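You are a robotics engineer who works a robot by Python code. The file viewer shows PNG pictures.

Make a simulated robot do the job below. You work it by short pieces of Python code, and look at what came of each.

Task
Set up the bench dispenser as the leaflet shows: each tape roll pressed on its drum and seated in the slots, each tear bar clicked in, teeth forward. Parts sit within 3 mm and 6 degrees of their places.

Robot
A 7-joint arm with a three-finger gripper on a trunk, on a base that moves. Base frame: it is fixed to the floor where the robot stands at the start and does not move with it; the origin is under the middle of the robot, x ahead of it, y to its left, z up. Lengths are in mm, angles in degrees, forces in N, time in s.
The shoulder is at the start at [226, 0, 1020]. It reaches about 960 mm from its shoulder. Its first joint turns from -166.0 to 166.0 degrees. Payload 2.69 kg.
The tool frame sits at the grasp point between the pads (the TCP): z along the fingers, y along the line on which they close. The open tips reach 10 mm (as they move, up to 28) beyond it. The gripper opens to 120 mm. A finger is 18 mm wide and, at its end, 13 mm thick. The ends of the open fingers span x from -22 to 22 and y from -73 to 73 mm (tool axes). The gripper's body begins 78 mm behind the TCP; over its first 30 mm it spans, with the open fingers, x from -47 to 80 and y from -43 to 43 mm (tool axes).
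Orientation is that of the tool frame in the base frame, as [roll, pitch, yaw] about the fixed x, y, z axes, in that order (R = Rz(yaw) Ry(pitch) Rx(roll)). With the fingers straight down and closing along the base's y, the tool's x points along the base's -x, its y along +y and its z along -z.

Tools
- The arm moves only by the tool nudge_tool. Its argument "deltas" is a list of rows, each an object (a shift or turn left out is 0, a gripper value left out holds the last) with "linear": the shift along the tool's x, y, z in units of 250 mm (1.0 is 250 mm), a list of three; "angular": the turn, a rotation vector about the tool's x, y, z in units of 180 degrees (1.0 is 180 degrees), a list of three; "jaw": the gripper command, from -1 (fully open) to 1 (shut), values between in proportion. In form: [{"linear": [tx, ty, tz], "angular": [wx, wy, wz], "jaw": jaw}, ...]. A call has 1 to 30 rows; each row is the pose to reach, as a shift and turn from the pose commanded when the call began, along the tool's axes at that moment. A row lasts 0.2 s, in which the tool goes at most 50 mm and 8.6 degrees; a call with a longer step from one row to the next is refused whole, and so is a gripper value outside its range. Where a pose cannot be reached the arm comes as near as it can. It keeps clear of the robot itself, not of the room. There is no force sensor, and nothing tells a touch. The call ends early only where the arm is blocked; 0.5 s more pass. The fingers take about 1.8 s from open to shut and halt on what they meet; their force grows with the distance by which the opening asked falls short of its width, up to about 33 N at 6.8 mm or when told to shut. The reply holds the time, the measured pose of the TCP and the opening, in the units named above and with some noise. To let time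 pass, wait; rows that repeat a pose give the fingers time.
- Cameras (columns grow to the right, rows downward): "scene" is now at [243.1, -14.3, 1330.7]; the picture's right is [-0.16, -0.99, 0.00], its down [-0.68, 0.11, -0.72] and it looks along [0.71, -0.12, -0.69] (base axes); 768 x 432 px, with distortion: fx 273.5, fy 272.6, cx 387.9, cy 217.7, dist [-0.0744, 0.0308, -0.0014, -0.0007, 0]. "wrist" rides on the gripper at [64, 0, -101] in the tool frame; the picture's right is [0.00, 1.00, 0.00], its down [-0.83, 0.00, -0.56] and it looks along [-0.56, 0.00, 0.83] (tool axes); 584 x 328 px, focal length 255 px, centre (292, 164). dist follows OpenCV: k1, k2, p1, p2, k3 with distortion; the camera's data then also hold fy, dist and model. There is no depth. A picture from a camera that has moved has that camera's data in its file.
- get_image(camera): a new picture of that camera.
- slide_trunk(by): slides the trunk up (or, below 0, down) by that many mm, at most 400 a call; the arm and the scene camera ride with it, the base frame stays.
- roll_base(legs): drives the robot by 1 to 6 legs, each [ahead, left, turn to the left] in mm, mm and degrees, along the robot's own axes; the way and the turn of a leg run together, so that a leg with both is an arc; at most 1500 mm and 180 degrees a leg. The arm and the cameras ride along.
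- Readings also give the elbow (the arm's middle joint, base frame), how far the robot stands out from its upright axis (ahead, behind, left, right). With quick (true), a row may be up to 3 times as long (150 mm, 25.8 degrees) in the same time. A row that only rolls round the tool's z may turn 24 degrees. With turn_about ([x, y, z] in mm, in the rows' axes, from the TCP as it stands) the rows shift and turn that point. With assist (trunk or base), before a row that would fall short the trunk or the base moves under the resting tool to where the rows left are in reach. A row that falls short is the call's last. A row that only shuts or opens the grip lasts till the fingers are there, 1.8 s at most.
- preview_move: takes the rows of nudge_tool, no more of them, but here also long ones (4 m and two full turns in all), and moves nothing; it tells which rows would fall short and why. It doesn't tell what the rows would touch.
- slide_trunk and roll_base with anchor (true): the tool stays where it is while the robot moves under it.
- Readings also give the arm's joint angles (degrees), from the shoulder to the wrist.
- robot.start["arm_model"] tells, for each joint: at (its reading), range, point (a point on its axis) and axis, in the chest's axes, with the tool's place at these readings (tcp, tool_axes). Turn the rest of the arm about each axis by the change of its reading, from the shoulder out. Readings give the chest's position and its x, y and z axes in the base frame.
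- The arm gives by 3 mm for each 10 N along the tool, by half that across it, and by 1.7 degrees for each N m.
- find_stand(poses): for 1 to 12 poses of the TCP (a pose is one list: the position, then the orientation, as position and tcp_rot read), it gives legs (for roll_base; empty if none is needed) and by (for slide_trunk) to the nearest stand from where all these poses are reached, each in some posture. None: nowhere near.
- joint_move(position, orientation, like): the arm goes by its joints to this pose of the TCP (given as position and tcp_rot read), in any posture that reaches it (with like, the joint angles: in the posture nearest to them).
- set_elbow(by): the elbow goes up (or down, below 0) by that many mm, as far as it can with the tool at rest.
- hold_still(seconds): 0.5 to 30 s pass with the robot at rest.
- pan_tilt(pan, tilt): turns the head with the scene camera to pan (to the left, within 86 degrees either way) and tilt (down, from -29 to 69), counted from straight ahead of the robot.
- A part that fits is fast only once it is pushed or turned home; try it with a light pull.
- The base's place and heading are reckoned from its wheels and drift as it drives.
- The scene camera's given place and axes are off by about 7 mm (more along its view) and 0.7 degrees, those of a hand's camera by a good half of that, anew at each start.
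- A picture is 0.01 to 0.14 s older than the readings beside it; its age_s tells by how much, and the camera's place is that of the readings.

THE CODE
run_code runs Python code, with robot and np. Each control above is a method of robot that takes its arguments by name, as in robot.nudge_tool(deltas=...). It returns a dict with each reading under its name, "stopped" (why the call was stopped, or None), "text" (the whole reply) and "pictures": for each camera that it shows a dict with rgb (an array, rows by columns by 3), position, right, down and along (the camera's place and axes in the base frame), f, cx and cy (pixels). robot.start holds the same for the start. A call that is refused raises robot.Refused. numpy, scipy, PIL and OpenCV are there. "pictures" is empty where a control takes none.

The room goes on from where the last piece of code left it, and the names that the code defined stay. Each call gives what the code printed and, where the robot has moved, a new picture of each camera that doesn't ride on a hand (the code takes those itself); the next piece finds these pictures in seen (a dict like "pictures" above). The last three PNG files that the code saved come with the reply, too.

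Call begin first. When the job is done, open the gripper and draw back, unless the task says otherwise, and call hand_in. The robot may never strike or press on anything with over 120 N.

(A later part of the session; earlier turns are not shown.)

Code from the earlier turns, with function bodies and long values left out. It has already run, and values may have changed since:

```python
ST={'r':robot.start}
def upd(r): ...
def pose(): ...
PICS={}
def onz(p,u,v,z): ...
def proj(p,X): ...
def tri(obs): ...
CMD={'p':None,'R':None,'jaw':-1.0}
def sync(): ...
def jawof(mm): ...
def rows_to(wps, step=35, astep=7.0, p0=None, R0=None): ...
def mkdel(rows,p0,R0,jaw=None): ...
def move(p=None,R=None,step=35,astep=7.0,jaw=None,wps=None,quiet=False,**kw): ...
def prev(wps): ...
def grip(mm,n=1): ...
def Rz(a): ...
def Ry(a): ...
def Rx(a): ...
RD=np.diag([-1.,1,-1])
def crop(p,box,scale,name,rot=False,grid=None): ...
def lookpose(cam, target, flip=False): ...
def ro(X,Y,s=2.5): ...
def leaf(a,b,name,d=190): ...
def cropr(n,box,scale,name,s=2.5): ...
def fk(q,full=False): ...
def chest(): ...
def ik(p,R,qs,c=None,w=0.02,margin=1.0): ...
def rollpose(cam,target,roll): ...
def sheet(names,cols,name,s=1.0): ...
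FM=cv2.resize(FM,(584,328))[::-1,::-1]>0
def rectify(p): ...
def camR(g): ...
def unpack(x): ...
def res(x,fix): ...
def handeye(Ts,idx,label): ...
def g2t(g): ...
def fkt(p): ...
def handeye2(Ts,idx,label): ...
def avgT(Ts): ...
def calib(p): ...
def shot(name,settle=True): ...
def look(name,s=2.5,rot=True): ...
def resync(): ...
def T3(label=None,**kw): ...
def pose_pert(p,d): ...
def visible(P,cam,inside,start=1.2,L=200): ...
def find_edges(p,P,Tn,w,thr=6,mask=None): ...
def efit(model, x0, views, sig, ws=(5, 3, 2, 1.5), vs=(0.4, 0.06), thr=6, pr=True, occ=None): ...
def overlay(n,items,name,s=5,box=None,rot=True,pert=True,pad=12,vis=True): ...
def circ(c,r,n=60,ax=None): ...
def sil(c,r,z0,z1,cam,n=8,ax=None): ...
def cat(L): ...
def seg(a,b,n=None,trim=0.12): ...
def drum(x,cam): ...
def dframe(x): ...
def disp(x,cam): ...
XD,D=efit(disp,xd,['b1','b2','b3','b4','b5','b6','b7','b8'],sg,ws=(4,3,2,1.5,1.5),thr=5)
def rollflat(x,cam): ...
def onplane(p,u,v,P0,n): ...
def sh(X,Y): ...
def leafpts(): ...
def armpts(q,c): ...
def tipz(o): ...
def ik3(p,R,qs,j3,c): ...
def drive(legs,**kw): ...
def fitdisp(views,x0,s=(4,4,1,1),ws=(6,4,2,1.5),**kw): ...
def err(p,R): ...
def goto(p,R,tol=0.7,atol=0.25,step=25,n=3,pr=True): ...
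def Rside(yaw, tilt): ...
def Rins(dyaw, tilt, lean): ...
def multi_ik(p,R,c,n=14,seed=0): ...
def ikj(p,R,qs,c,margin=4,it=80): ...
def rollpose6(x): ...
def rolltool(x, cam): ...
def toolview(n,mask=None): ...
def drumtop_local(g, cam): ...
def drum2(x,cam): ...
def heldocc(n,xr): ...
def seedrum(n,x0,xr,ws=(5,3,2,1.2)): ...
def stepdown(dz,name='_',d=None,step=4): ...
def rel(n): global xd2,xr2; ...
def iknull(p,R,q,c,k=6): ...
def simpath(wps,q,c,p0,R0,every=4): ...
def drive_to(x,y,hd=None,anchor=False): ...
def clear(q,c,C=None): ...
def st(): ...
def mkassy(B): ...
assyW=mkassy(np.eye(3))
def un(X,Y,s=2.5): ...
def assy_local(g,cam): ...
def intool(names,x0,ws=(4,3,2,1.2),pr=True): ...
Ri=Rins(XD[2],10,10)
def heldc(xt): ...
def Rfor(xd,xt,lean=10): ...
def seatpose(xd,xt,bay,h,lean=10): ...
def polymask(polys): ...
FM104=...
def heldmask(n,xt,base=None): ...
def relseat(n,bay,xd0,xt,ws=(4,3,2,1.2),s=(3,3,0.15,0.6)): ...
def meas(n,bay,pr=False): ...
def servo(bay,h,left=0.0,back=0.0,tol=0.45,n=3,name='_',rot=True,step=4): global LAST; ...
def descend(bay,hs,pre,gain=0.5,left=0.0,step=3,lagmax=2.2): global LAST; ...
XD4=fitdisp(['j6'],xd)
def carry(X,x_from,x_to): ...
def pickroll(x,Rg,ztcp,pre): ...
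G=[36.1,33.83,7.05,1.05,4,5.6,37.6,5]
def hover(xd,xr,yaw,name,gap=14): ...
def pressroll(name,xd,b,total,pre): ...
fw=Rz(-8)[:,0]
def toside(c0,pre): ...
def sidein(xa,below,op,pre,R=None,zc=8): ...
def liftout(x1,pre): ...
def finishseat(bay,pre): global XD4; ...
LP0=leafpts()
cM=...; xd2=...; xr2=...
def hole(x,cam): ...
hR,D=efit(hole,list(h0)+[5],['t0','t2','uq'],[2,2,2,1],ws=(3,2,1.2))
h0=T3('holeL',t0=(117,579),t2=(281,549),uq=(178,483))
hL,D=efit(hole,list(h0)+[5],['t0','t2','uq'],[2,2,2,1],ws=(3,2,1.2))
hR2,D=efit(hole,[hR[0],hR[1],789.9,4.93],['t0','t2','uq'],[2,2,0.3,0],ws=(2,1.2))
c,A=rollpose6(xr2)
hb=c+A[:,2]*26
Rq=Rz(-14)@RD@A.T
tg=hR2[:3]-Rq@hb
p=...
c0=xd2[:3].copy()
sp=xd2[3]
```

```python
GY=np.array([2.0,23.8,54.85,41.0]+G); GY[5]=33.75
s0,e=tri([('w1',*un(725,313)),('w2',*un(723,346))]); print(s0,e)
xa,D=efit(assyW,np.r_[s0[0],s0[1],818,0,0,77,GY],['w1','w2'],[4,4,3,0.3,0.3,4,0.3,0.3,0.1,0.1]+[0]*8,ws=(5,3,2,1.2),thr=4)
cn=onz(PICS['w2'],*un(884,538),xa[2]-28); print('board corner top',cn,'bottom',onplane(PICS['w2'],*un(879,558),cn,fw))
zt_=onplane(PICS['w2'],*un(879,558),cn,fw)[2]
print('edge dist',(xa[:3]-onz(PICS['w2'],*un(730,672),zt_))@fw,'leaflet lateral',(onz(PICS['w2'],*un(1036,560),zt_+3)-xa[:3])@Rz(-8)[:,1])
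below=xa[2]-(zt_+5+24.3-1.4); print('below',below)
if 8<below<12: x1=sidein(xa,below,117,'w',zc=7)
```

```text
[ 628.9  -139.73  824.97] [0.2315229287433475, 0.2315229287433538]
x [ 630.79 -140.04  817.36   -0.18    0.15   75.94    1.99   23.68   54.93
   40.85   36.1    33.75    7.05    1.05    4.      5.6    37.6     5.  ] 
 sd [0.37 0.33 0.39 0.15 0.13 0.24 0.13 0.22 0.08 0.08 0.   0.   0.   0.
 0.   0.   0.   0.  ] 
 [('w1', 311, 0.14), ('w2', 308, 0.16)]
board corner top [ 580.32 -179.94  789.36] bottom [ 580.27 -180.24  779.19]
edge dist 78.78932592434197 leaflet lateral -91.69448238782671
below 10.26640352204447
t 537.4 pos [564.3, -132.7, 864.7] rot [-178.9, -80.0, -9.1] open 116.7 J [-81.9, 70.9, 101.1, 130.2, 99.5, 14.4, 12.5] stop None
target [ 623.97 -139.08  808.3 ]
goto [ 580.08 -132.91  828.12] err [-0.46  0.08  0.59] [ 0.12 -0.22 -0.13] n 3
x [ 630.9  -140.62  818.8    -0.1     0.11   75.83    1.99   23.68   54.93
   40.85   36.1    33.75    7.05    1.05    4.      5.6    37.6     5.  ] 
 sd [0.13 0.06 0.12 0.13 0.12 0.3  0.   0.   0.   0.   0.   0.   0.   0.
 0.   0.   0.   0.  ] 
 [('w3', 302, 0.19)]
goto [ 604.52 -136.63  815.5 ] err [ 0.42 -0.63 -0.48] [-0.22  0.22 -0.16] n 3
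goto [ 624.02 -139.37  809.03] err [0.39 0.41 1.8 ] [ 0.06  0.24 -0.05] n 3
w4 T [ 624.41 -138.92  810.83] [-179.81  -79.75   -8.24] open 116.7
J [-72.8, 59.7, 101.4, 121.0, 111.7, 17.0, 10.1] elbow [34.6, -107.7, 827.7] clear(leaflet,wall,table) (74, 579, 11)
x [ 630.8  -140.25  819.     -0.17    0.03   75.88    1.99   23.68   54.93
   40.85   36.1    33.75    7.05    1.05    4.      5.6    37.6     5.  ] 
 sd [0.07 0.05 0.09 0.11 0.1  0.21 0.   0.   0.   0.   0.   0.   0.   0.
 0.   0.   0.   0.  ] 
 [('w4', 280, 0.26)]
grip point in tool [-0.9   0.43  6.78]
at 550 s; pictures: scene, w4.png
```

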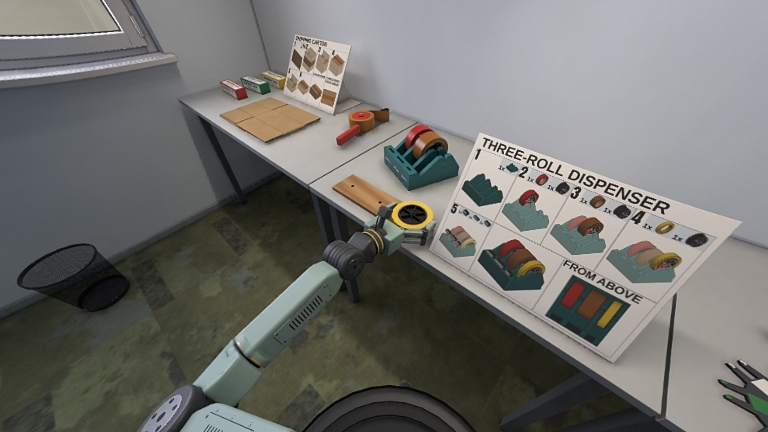

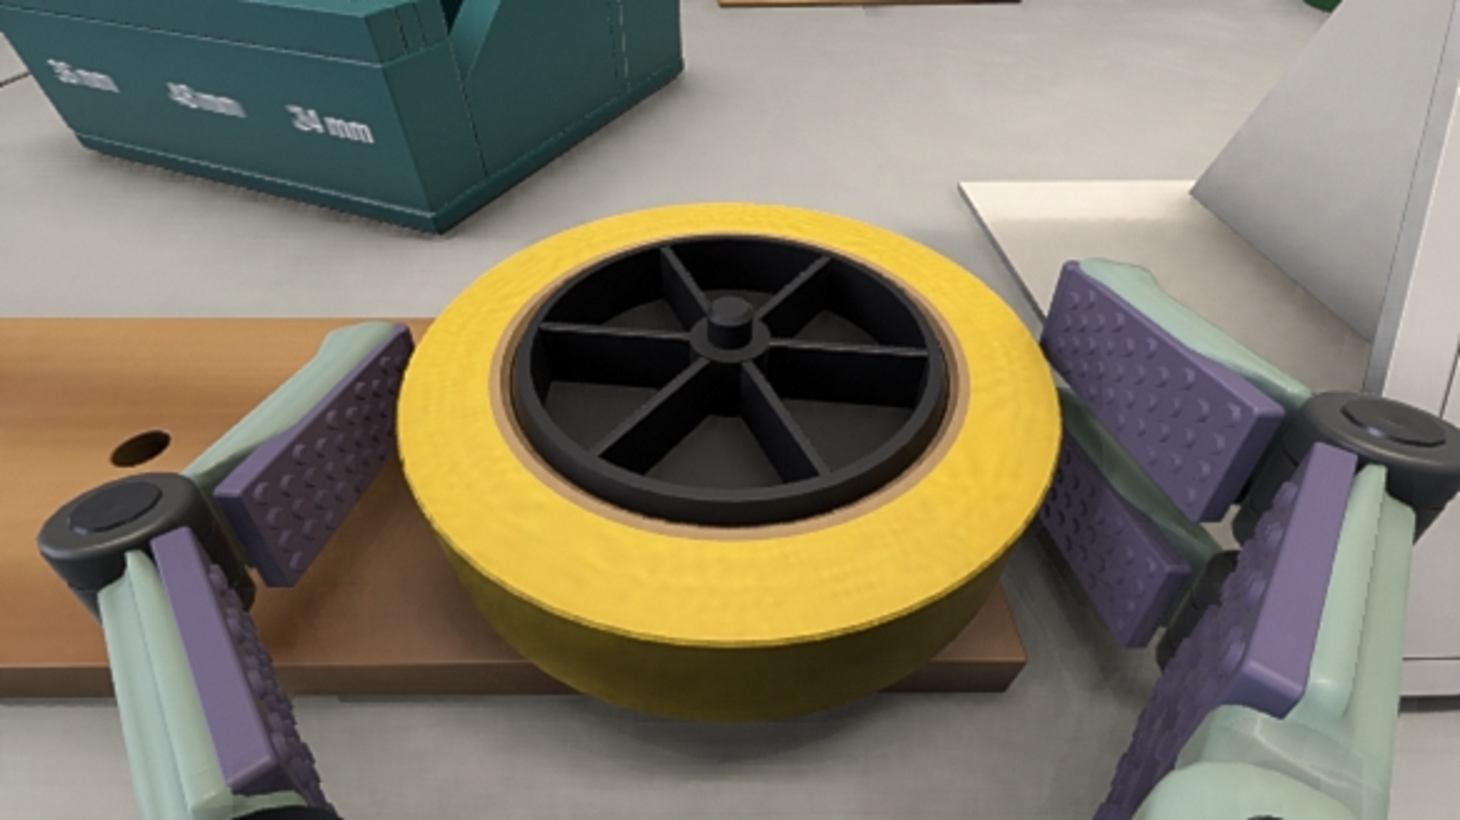

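```python
resync(); move(CMD['p']+[0,0,-1.5],step=1.5,quiet=True); p=shot('w4')
x1,D=efit(assyW,x1,['w4'],[4,4,3,0.3,0.3,3]+[0]*12,ws=(4,3,2,1.2),thr=4,vs=(0.01,0.001))
t,Rm=p['T']; print('grip point in tool',Rm.T@(x1[:3]-[0,0,below]-t))
xt=liftout(x1,'w'); look('w8',rot=False)
```

```text
x [ 631.18 -140.14  818.52   -0.16    0.03   75.9     1.99   23.68   54.93
   40.85   36.1    33.75    7.05    1.05    4.      5.6    37.6     5.  ] 
 sd [0.07 0.05 0.08 0.1  0.1  0.21 0.   0.   0.   0.   0.   0.   0.   0.
 0.   0.   0.   0.  ] 
 [('w4', 279, 0.25)]
grip point in tool [1.09 0.42 6.45]
t 552.4 pos [625.1, -139.5, 808.3] rot [-179.2, -79.7, -8.7] open 109.9 J [-72.9, 59.7, 101.7, 120.9, 111.6, 16.8, 10.4] stop None
t 556.1 pos [627.1, -137.6, 870.5] rot [-179.3, -80.3, -8.6] open 109.9 J [-71.1, 60.3, 93.0, 124.5, 112.8, 23.8, 3.8] stop None
['w5'] drum top in tool [11.1  -0.21  5.16] tilt [-0.23 -0.26] spoke 76.2
['w7'] drum top in tool [11.1  -0.19  5.21] tilt [-0.08 -0.41] spoke 76.2
w8 T [ 626.27 -137.49  870.33] [-179.84  -80.28   -8.15] open 109.9
at 557 s; pictures: scene, w8.png
```

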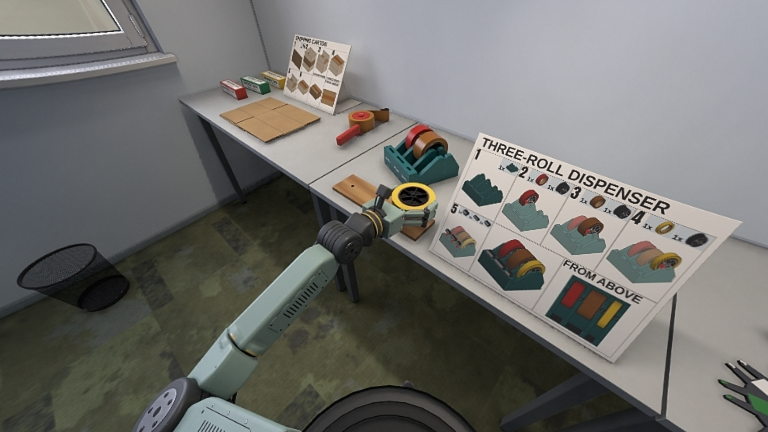

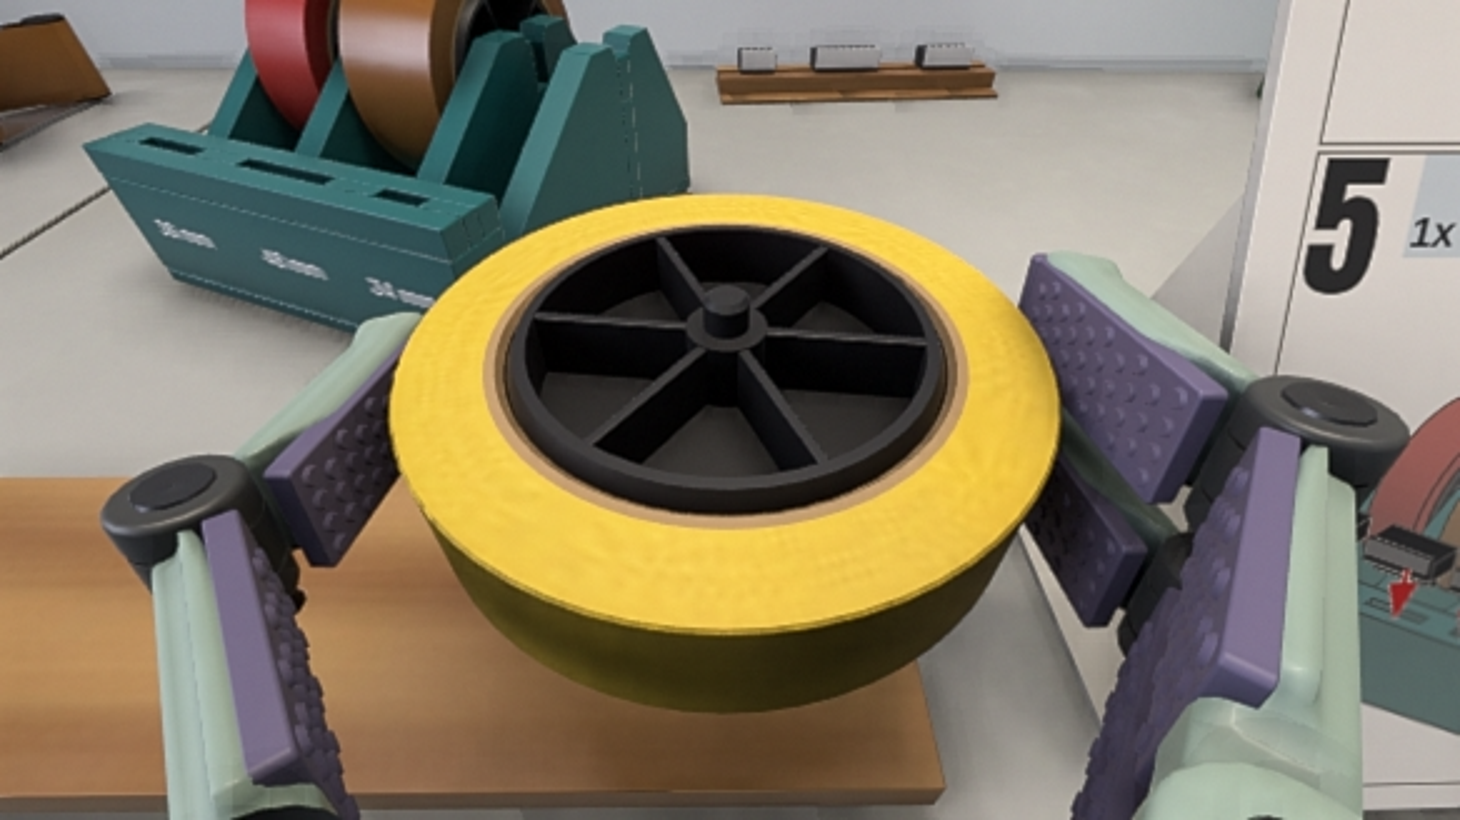

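```python
def fingergap(xd,xt,bay,lean,op):
    p,R=seatpose(xd,xt,bay,70.7,lean); O,Rd=dframe(xd); out=[]
    t,b3,b2,b1,hb,db,ha,xa_,wa,ws,cw,hf,xb,hr=xd[4:18]; ys=[0,t+b3,2*t+b3+b2,3*t+b3+b2+b1]
    for nm,xs,sg in [('pair',np.r_[-22:-3,4:23],1),('single',np.r_[-9:10],-1)]:
        Q=np.array([[x,sg*(op/2+dy),tipz(op)-dz] for x in xs for dy in (0,6,13) for dz in (0,10,25)]); Q=(p+Q@R.T-O)@Rd
        over=np.any([(Q[:,1]>y-1)&(Q[:,1]<y+t+1) for y in ys],0)
        H=np.interp(Q[:,0],[db,xa_-wa,xa_+wa,xb],[hf,ha,ha,hr])
        out.append((nm,(Q[over,2]-H[over]).min().round(1) if over.any() else None,Q[:,1].min().round(),Q[:,1].max().round()))
    return out
for lean in (10,13): print(lean,fingergap(XD4,xt,'yellow',lean,110))
resync()
w=[([560,-120,940],Rside(-8,30)),([540,-100,970],Rside(-8,60)),([520,-80,990],Ri)]
prev(w); move(wps=w,step=25,astep=5); st()
drive_to(-18,-420,anchor=True); st()
drive_to(-18,-420,0,anchor=True); st()
drive_to(0,-100,anchor=True); st()
move([560,10,1030],Ri); resync()
drive_to(230,-95); st()
upd(robot.pan_tilt(pan=5,tilt=45))
for h in (200,70):
    qq,e=ikj(*seatpose(XD4,xt,'yellow',h),ST['r']['joint angles'],chest()[0]); print(qq.round(),e,clear(qq,*chest()))
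```

```text
10 [('pair', np.float64(2.9), np.float64(2.0), np.float64(49.0)), ('single', np.float64(32.5), np.float64(14.0), np.float64(36.0))]
13 [('pair', np.float64(5.9), np.float64(2.0), np.float64(49.0)), ('single', np.float64(29.9), np.float64(14.0), np.float64(36.0))]
every row is in reach
t 565.7 pos [519.7, -81.7, 989.5] rot [169.6, 9.9, -123.1] open 109.9 J [-44.0, 109.8, 75.1, 101.7, 79.9, 106.9, 107.2] stop None
J [-44.0, 109.8, 75.1, 101.7, 79.9, 106.9, 107.2] elbow [185.2, -60.2, 1142.8] clear(leaflet,wall,table) (184, 555, 265)
base [-13.0, -422.4, 44.3] None [523.5, -82.4, 989.5] [169.7, 9.9, -123.1]
J [-36.3, 113.3, 72.6, 112.9, 71.0, 106.6, 86.6] elbow [237.1, 54.8, 1168.6] clear(leaflet,wall,table) (180, 550, 264)
base [-16.4, -417.7, -0.2] None [525.0, -82.9, 989.7] [169.6, 9.7, -122.9]
J [-96.3, 102.2, 67.5, 108.4, 83.7, 113.8, 109.2] elbow [205.7, -69.9, 1103.9] clear(leaflet,wall,table) (177, 547, 263)
base [-1.5, -100.1, 0.5] None [522.4, -77.3, 990.3] [169.6, 9.7, -122.4]
J [-68.4, 116.8, 64.4, 128.4, 56.0, 105.2, 55.8] elbow [365.7, 185.9, 1189.3] clear(leaflet,wall,table) (184, 551, 264)
t 585.8 pos [562.0, 9.6, 1030.0] rot [169.5, 9.8, -122.9] open 109.9 J [-74.8, 113.2, 62.7, 117.7, 62.7, 113.9, 72.6] stop None
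base [234.0, -91.0, 0.8] None [796.4, 13.9, 1030.2] [169.9, 9.9, -122.6]
J [-74.9, 113.1, 62.5, 117.9, 62.8, 113.8, 72.5] elbow [567.3, 216.3, 1169.8] clear(leaflet,wall,table) (147, 294, 188)
[-53. 118.  77. 110.  64. 105.  62.] 0.001049456388504376 (89, 209, 188)
[-51. 110.  91. 118.  75.  94.  56.] 0.012254956951933078 (69, 209, 131)
at 590 s; pictures: scene
```

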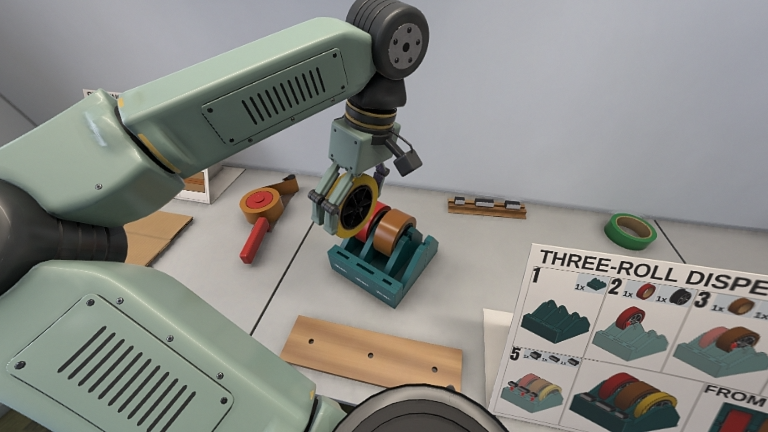

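```python
O,Rd=dframe(XD4); resync()
p0,R0=seatpose(XD4,xt,'yellow',205,13)
move(O+Rd@[110,75,225],R0); look('x1'); st()
move(p0,R0); look('x2'); st()
xt=intool(['w8','x1','x2'],xt); xt[7]=24
for n in ['x1','x2']: heldmask(n,xt,FM104|FM)
XD3=fitdisp(['x1','x2'],XD4,ws=(8,5,3,2,1.5),s=(5,5,1,0.6))
overlay('x2',[(disp,XD3)],'c1',s=4)
```

```text
t 591.8 pos [874.7, -54.5, 1006.2] rot [166.6, 10.1, -122.9] open 109.9 J [-55.4, 115.7, 75.5, 105.4, 65.9, 111.9, 68.7] stop None
x1 T [ 874.41  -54.67 1006.26] [ 166.68   10.03 -122.84] open 109.9
J [-55.5, 115.7, 75.4, 105.4, 65.9, 111.9, 68.8] elbow [662.8, 150.8, 1175.8] clear(leaflet,wall,table) (124, 196, 188)
t 593.1 pos [864.1, -107.9, 994.3] rot [166.6, 10.1, -122.9] open 109.9 J [-49.5, 116.3, 77.0, 107.5, 63.6, 109.9, 61.0] stop None
x2 T [ 863.98 -107.51  993.88] [ 166.72    9.99 -122.83] open 109.9
J [-49.6, 116.3, 76.9, 107.4, 63.5, 109.9, 61.1] elbow [688.4, 128.3, 1180.9] clear(leaflet,wall,table) (89, 199, 188)
['w8', 'x1', 'x2'] drum top in tool [11.13 -0.19  5.23] tilt [-0.14 -0.33] spoke 76.2
disp [743.19 -59.01 -29.9  781.26] D [[-0.02, -0.24, 0.02, 0.02, -0.01, 0.0], [0.03, 0.21, 0.09, -0.02, 0.01, 0.0]]
at 594 s; pictures: scene, x1.png, x2.png, c1.png
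```

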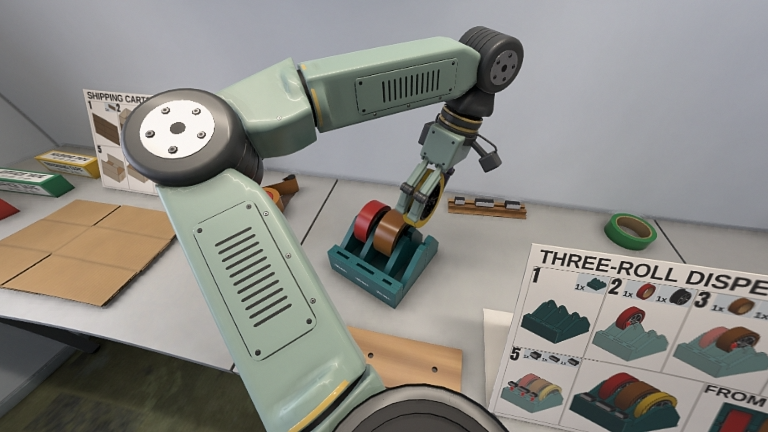

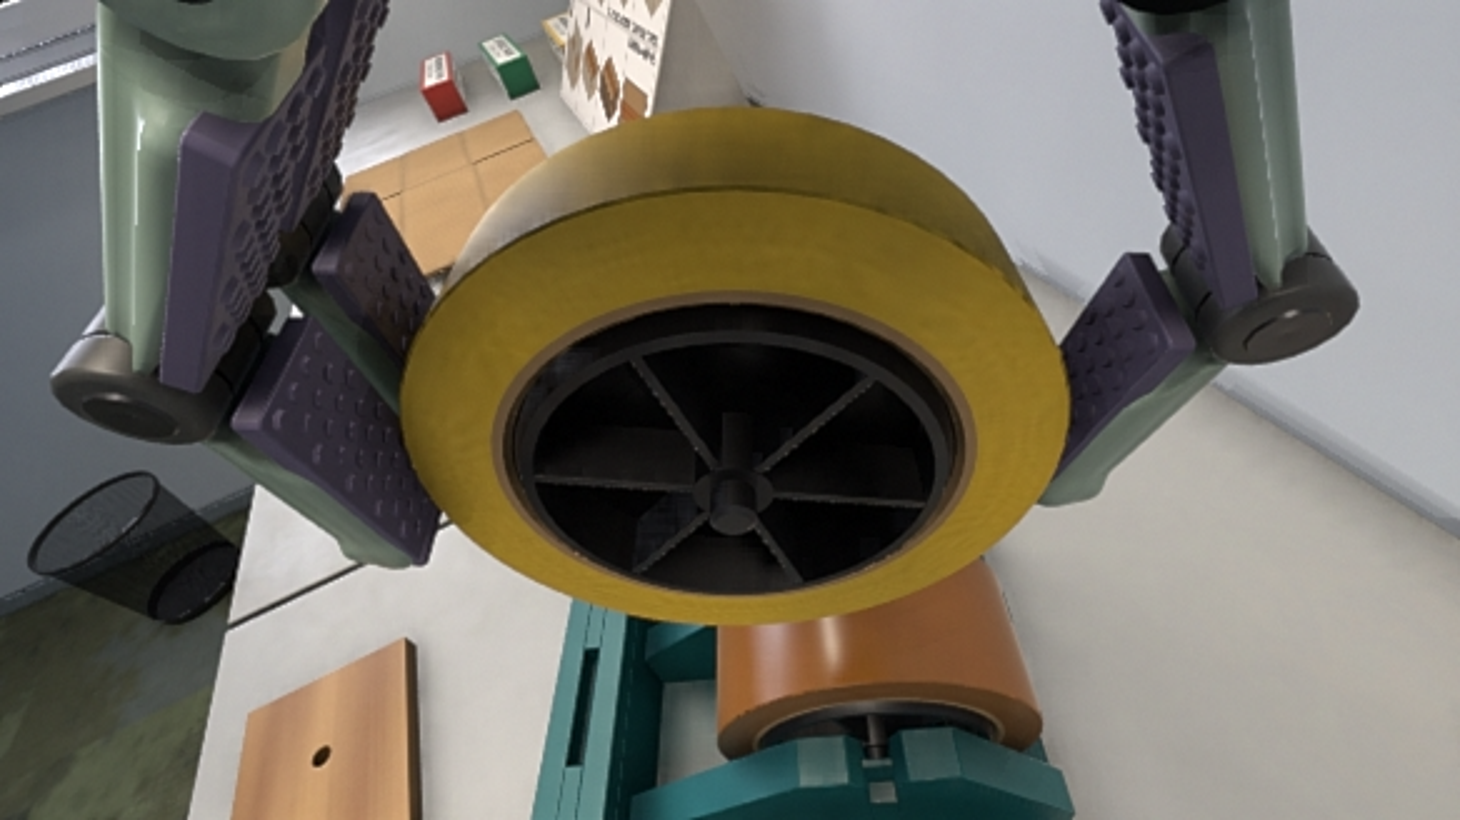

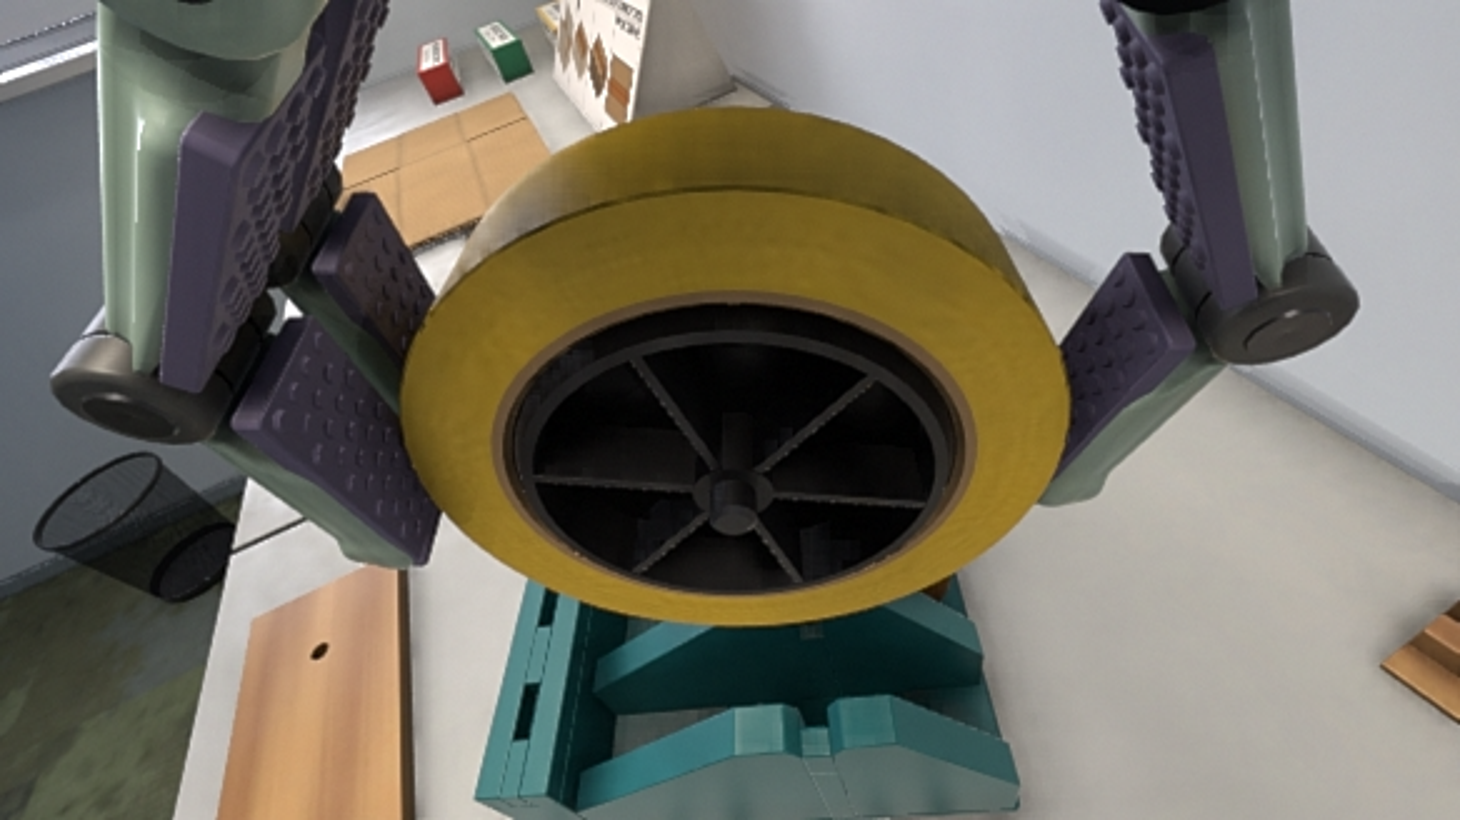

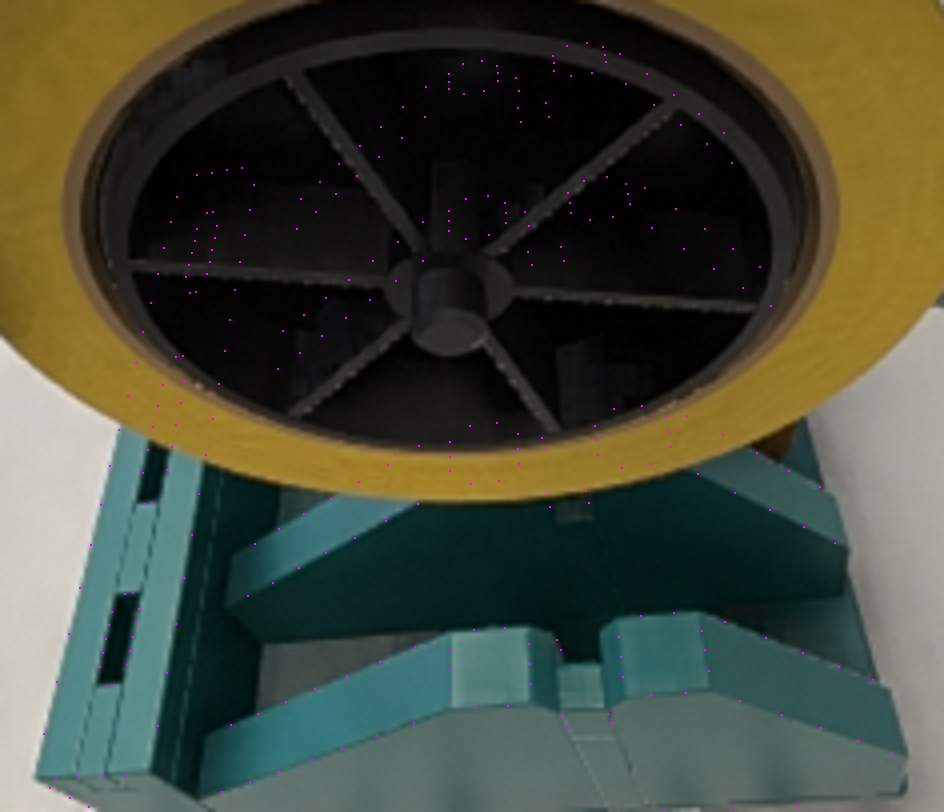

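```python
_hm=heldmask
def heldmask(n,xt,base=None): _hm(n,xt,FM104|FM)
resync(); goto(*seatpose(XD3,xt,'yellow',156,13),tol=1.5); st()
LAST=meas('_','yellow'); print(LAST[:2])
ok=servo('yellow',148,n=2,tol=0.7) and servo('yellow',138,n=4,tol=0.4,name='i1')
if ok: nn=descend('yellow',[129,121,108,97,90,82,76],'j',left=0.0)
```

```text
goto [ 865.19 -100.42  944.26] err [-0.72 -0.41 -1.08] [ 0.02 -0.02  0.01] n 2
J [-50.3, 112.7, 81.1, 111.5, 67.7, 106.0, 59.3] elbow [694.3, 139.8, 1157.9] clear(leaflet,wall,table) (81, 199, 188)
(array([ -0.69,  -0.67, 155.25]), array([ 0.05, -0.03]))
  want 148 got [ -0.27  -0.31 147.89] [ 0.06 -0.03] disp [743.98 -58.87 -29.93 781.09] meas-cmd [0.08 0.19 0.05]
  want 138 got [ -0.2    0.14 136.36] [ 0.02 -0.02] disp [743.78 -58.69 -29.94 780.97] meas-cmd [-0.37  0.35 -1.71]
  want 129 got [  0.31  -0.03 130.63] [-0.   -0.01] disp [743.09 -58.15 -29.93 780.86] meas-cmd [-0.84  0.4  -0.19]
  want 121 got [  0.04  -0.55 122.56] [ 0.08 -0.  ] disp [743.2  -58.5  -29.91 780.94] meas-cmd [-0.68 -0.33 -0.18]
  want 108 got [  0.38  -0.36 108.42] [ 0.03 -0.01] disp [742.9  -58.36 -29.93 780.84] meas-cmd [-0.64 -0.49 -1.42]
  want 97 got [-0.01  0.57 97.18] [ 0.04 -0.08] disp [743.68 -58.63 -29.9  781.21] meas-cmd [-0.04  0.47 -1.29]
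  want 90 got [-0.06  0.78 90.21] [ 0.01 -0.07] disp [743.95 -58.54 -29.89 781.56] meas-cmd [ 0.09  1.2  -0.91]
  want 82 got [-0.13 -0.05 82.66] [ 0.02 -0.08] disp [743.37 -58.11 -29.9  781.52] meas-cmd [-0.73  0.81 -0.5 ]
  want 76 got [ 0.08 -0.41 76.15] [ 0.01 -0.03] disp [743.35 -59.22 -29.9  781.46] meas-cmd [-0.05 -0.52 -1.07]
at 610 s; pictures: scene, c1.png
```

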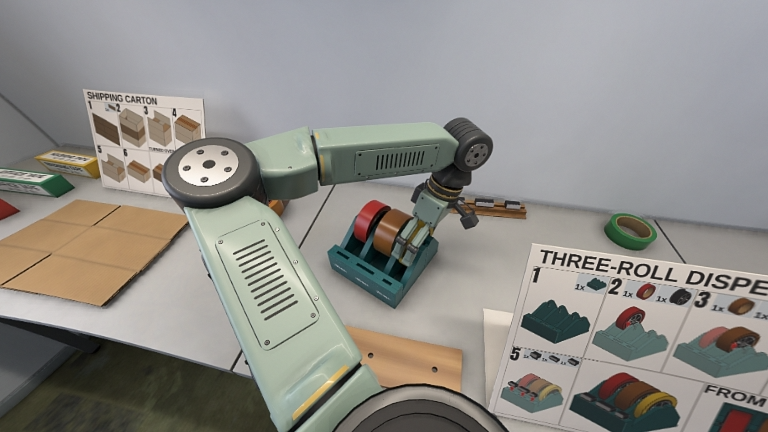

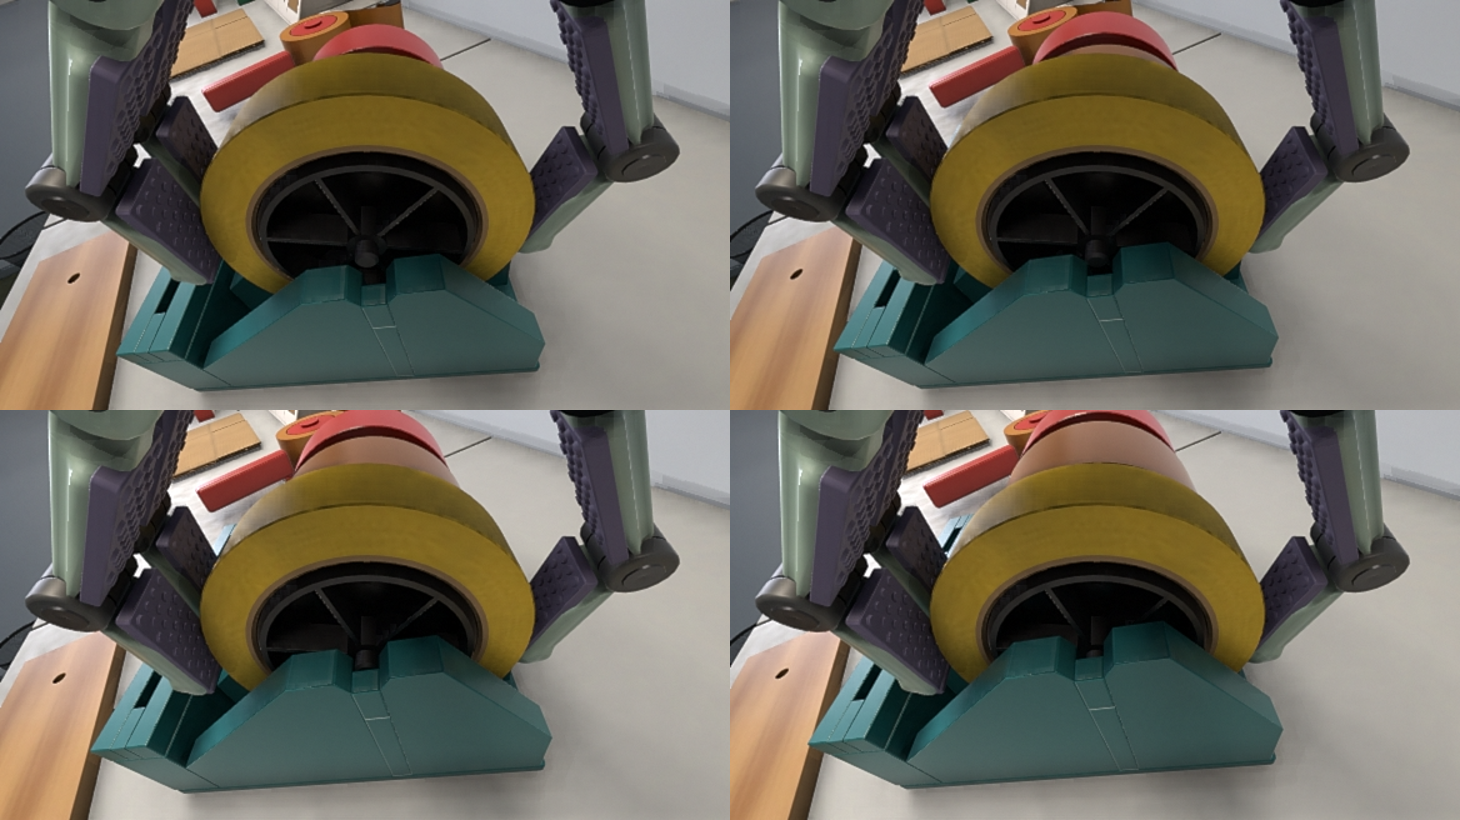

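```python
finishseat('yellow','y')
```

```text
want 72.5 got [ 0.11  0.63 72.56] [ 0.01 -0.02] disp [743.34 -58.92 -29.89 781.91] meas-cmd [-0.16  0.67 -0.57]
  want 70 got [ 0.03  0.85 70.57] [-0.01  0.07] disp [743.29 -59.02 -29.91 781.2 ] meas-cmd [-0.2   0.92 -0.75]
  want 67.5 got [ 0.12  0.69 70.44] [ 0.02 -0.05] disp [743.36 -58.84 -29.9  781.35] meas-cmd [-0.12  1.22  1.76]
  want 65.5 got [ 0.34  0.47 70.33] [ 0.06 -0.06] disp [743.22 -58.43 -29.93 781.47] meas-cmd [-0.17  1.43  3.77]
lag
['y3'] drum top in tool [11.15 -0.15  5.16] tilt [-0.25 -0.2 ] spoke 76.0
t 616.1 pos [866.1, -102.1, 857.2] rot [166.7, 10.0, -122.5] open 119.8 J [-49.0, 106.8, 89.8, 115.5, 75.8, 99.6, 56.4] stop None
t 618.1 pos [873.7, -120.6, 929.9] rot [166.7, 9.9, -122.5] open 119.8 J [-46.4, 111.8, 83.3, 109.8, 68.8, 105.2, 57.7] stop None
t 619.8 pos [845.4, -130.9, 968.1] rot [-179.8, 0.4, -120.1] open 119.8 J [-57.7, 108.8, 70.5, 117.9, 64.6, 97.4, 55.6] stop None
yend T [ 846.16 -130.72  967.81] [-179.89    0.3  -120.  ] open 119.8
J [-57.6, 108.8, 70.6, 117.8, 64.5, 97.5, 55.7] elbow [665.7, 171.8, 1143.0] clear(leaflet,wall,table) (65, 245, 188)
disp [743.66 -59.03 -29.91 780.9 ] D [[-0.0, 0.01, 0.09, 0.0, 0.0, 0.0]]
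at 620 s; pictures: scene, c1.png, yend.png
```

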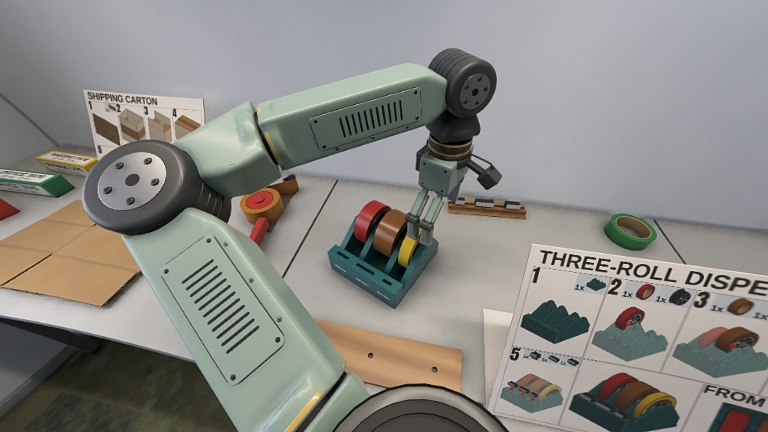

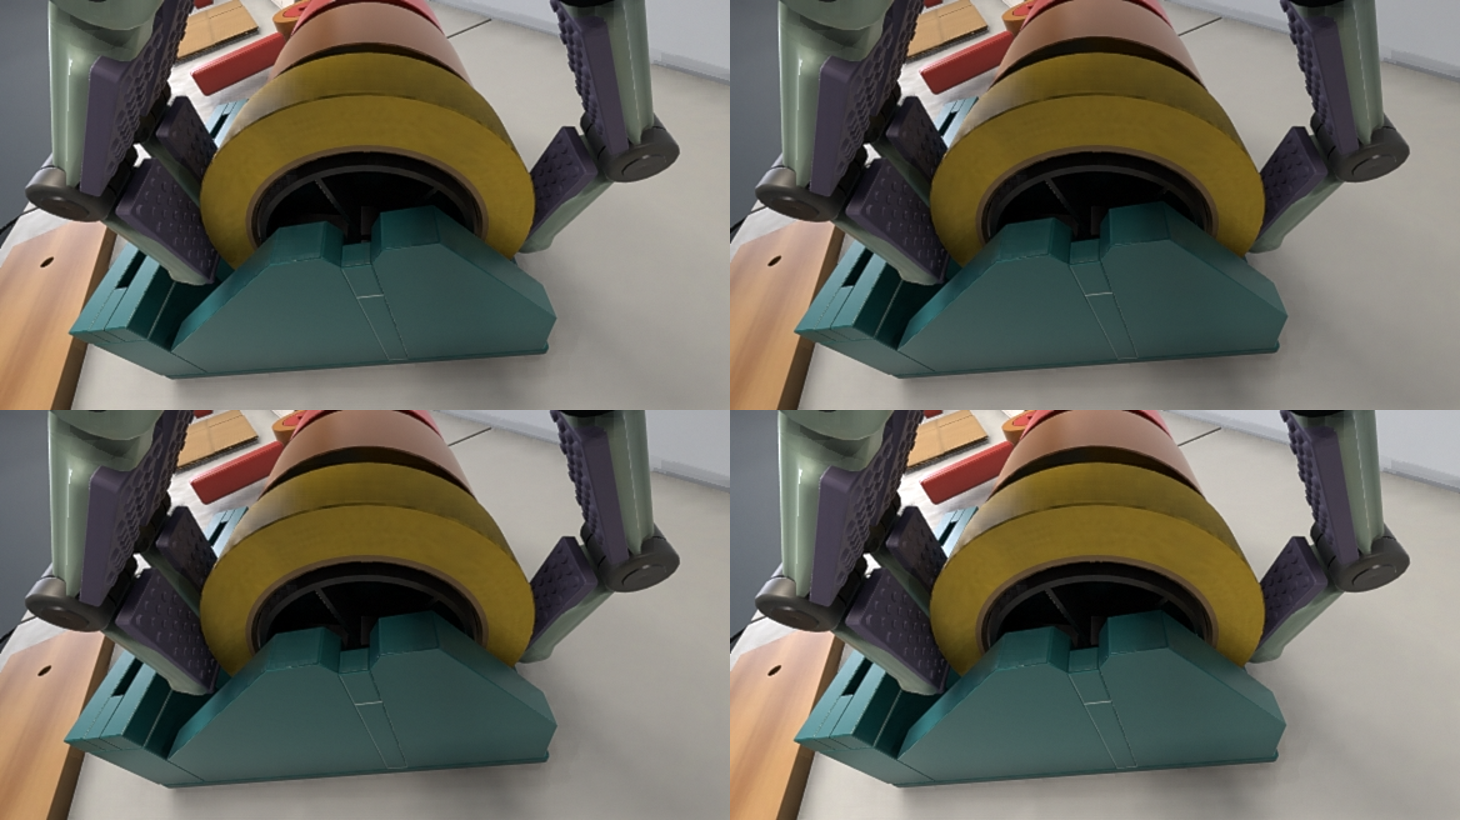

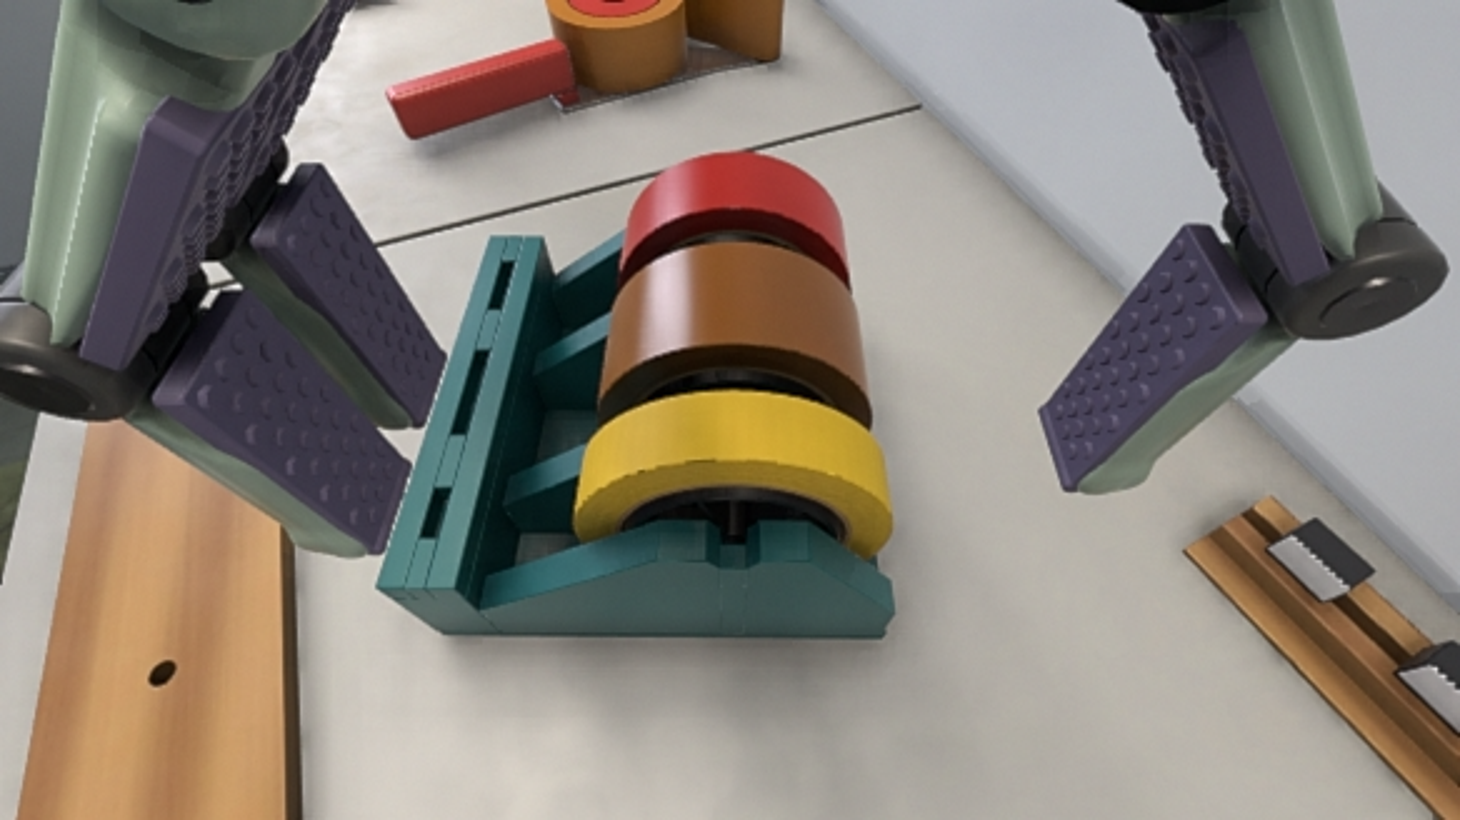

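```python
LP=np.array([carry(p_,XD,XD4) for p_ in LP0])
W0=np.array([1189,140.,782]); W1=carry(W0,XD,XD4); WALL0=W1[:2]; WN=(Rz(XD4[2]-XD[2])@[0.991,-0.135,0])[:2]; print(WALL0,WN)
hb0=carry([1078,-316,815],XD,XD4); print(hb0)
resync()
move([930,-250,950],Rz(-5)@RD@Ry(-5)); look('z1'); st()
resync(); move([1000,-290,870],Rz(-5)@RD@Ry(-12)); look('z2'); st()
resync(); move([1030,-330,880],Rz(45)@RD@Ry(-10)); look('z3'); st()
```

```text
[1180.49  166.1 ] [ 0.99 -0.11]
[1079.24 -292.16  813.71]
t 623.2 pos [929.9, -248.9, 948.8] rot [-179.9, 4.6, 175.1] open 119.8 J [-33.7, 103.3, 75.7, 102.2, 77.9, 98.8, 114.5] stop None
z1 T [ 929.87 -249.22  948.75] [-179.8     4.78  175.39] open 119.8
J [-33.8, 103.3, 75.6, 102.3, 78.0, 98.7, 114.4] elbow [762.2, 74.6, 1103.7] clear(leaflet,wall,table) (81, 158, 187)
t 625.5 pos [995.8, -291.9, 872.4] rot [-180.0, 11.8, 174.8] open 119.8 J [-26.5, 98.6, 85.1, 96.1, 91.5, 88.8, 115.8] stop None
z2 T [ 995.5  -292.39  871.24] [179.91  12.09 174.86] open 119.8
J [-26.5, 98.7, 85.2, 96.4, 91.8, 88.6, 115.6] elbow [791.4, 37.2, 1069.0] clear(leaflet,wall,table) (122, 102, 144)
t 628.5 pos [1035.0, -328.2, 878.9] rot [179.9, 10.1, -134.9] open 119.8 J [-11.4, 100.9, 89.5, 74.5, 89.2, 96.5, 72.9] stop None
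z3 T [1035.09 -328.43  878.71] [-179.99   10.12 -134.99] open 119.8
J [-11.5, 100.9, 89.5, 74.7, 89.3, 96.4, 73.0] elbow [810.8, -56.6, 1082.0] clear(leaflet,wall,table) (131, 47, 152)
at 629 s; pictures: scene, z1.png, z2.png, z3.png
```

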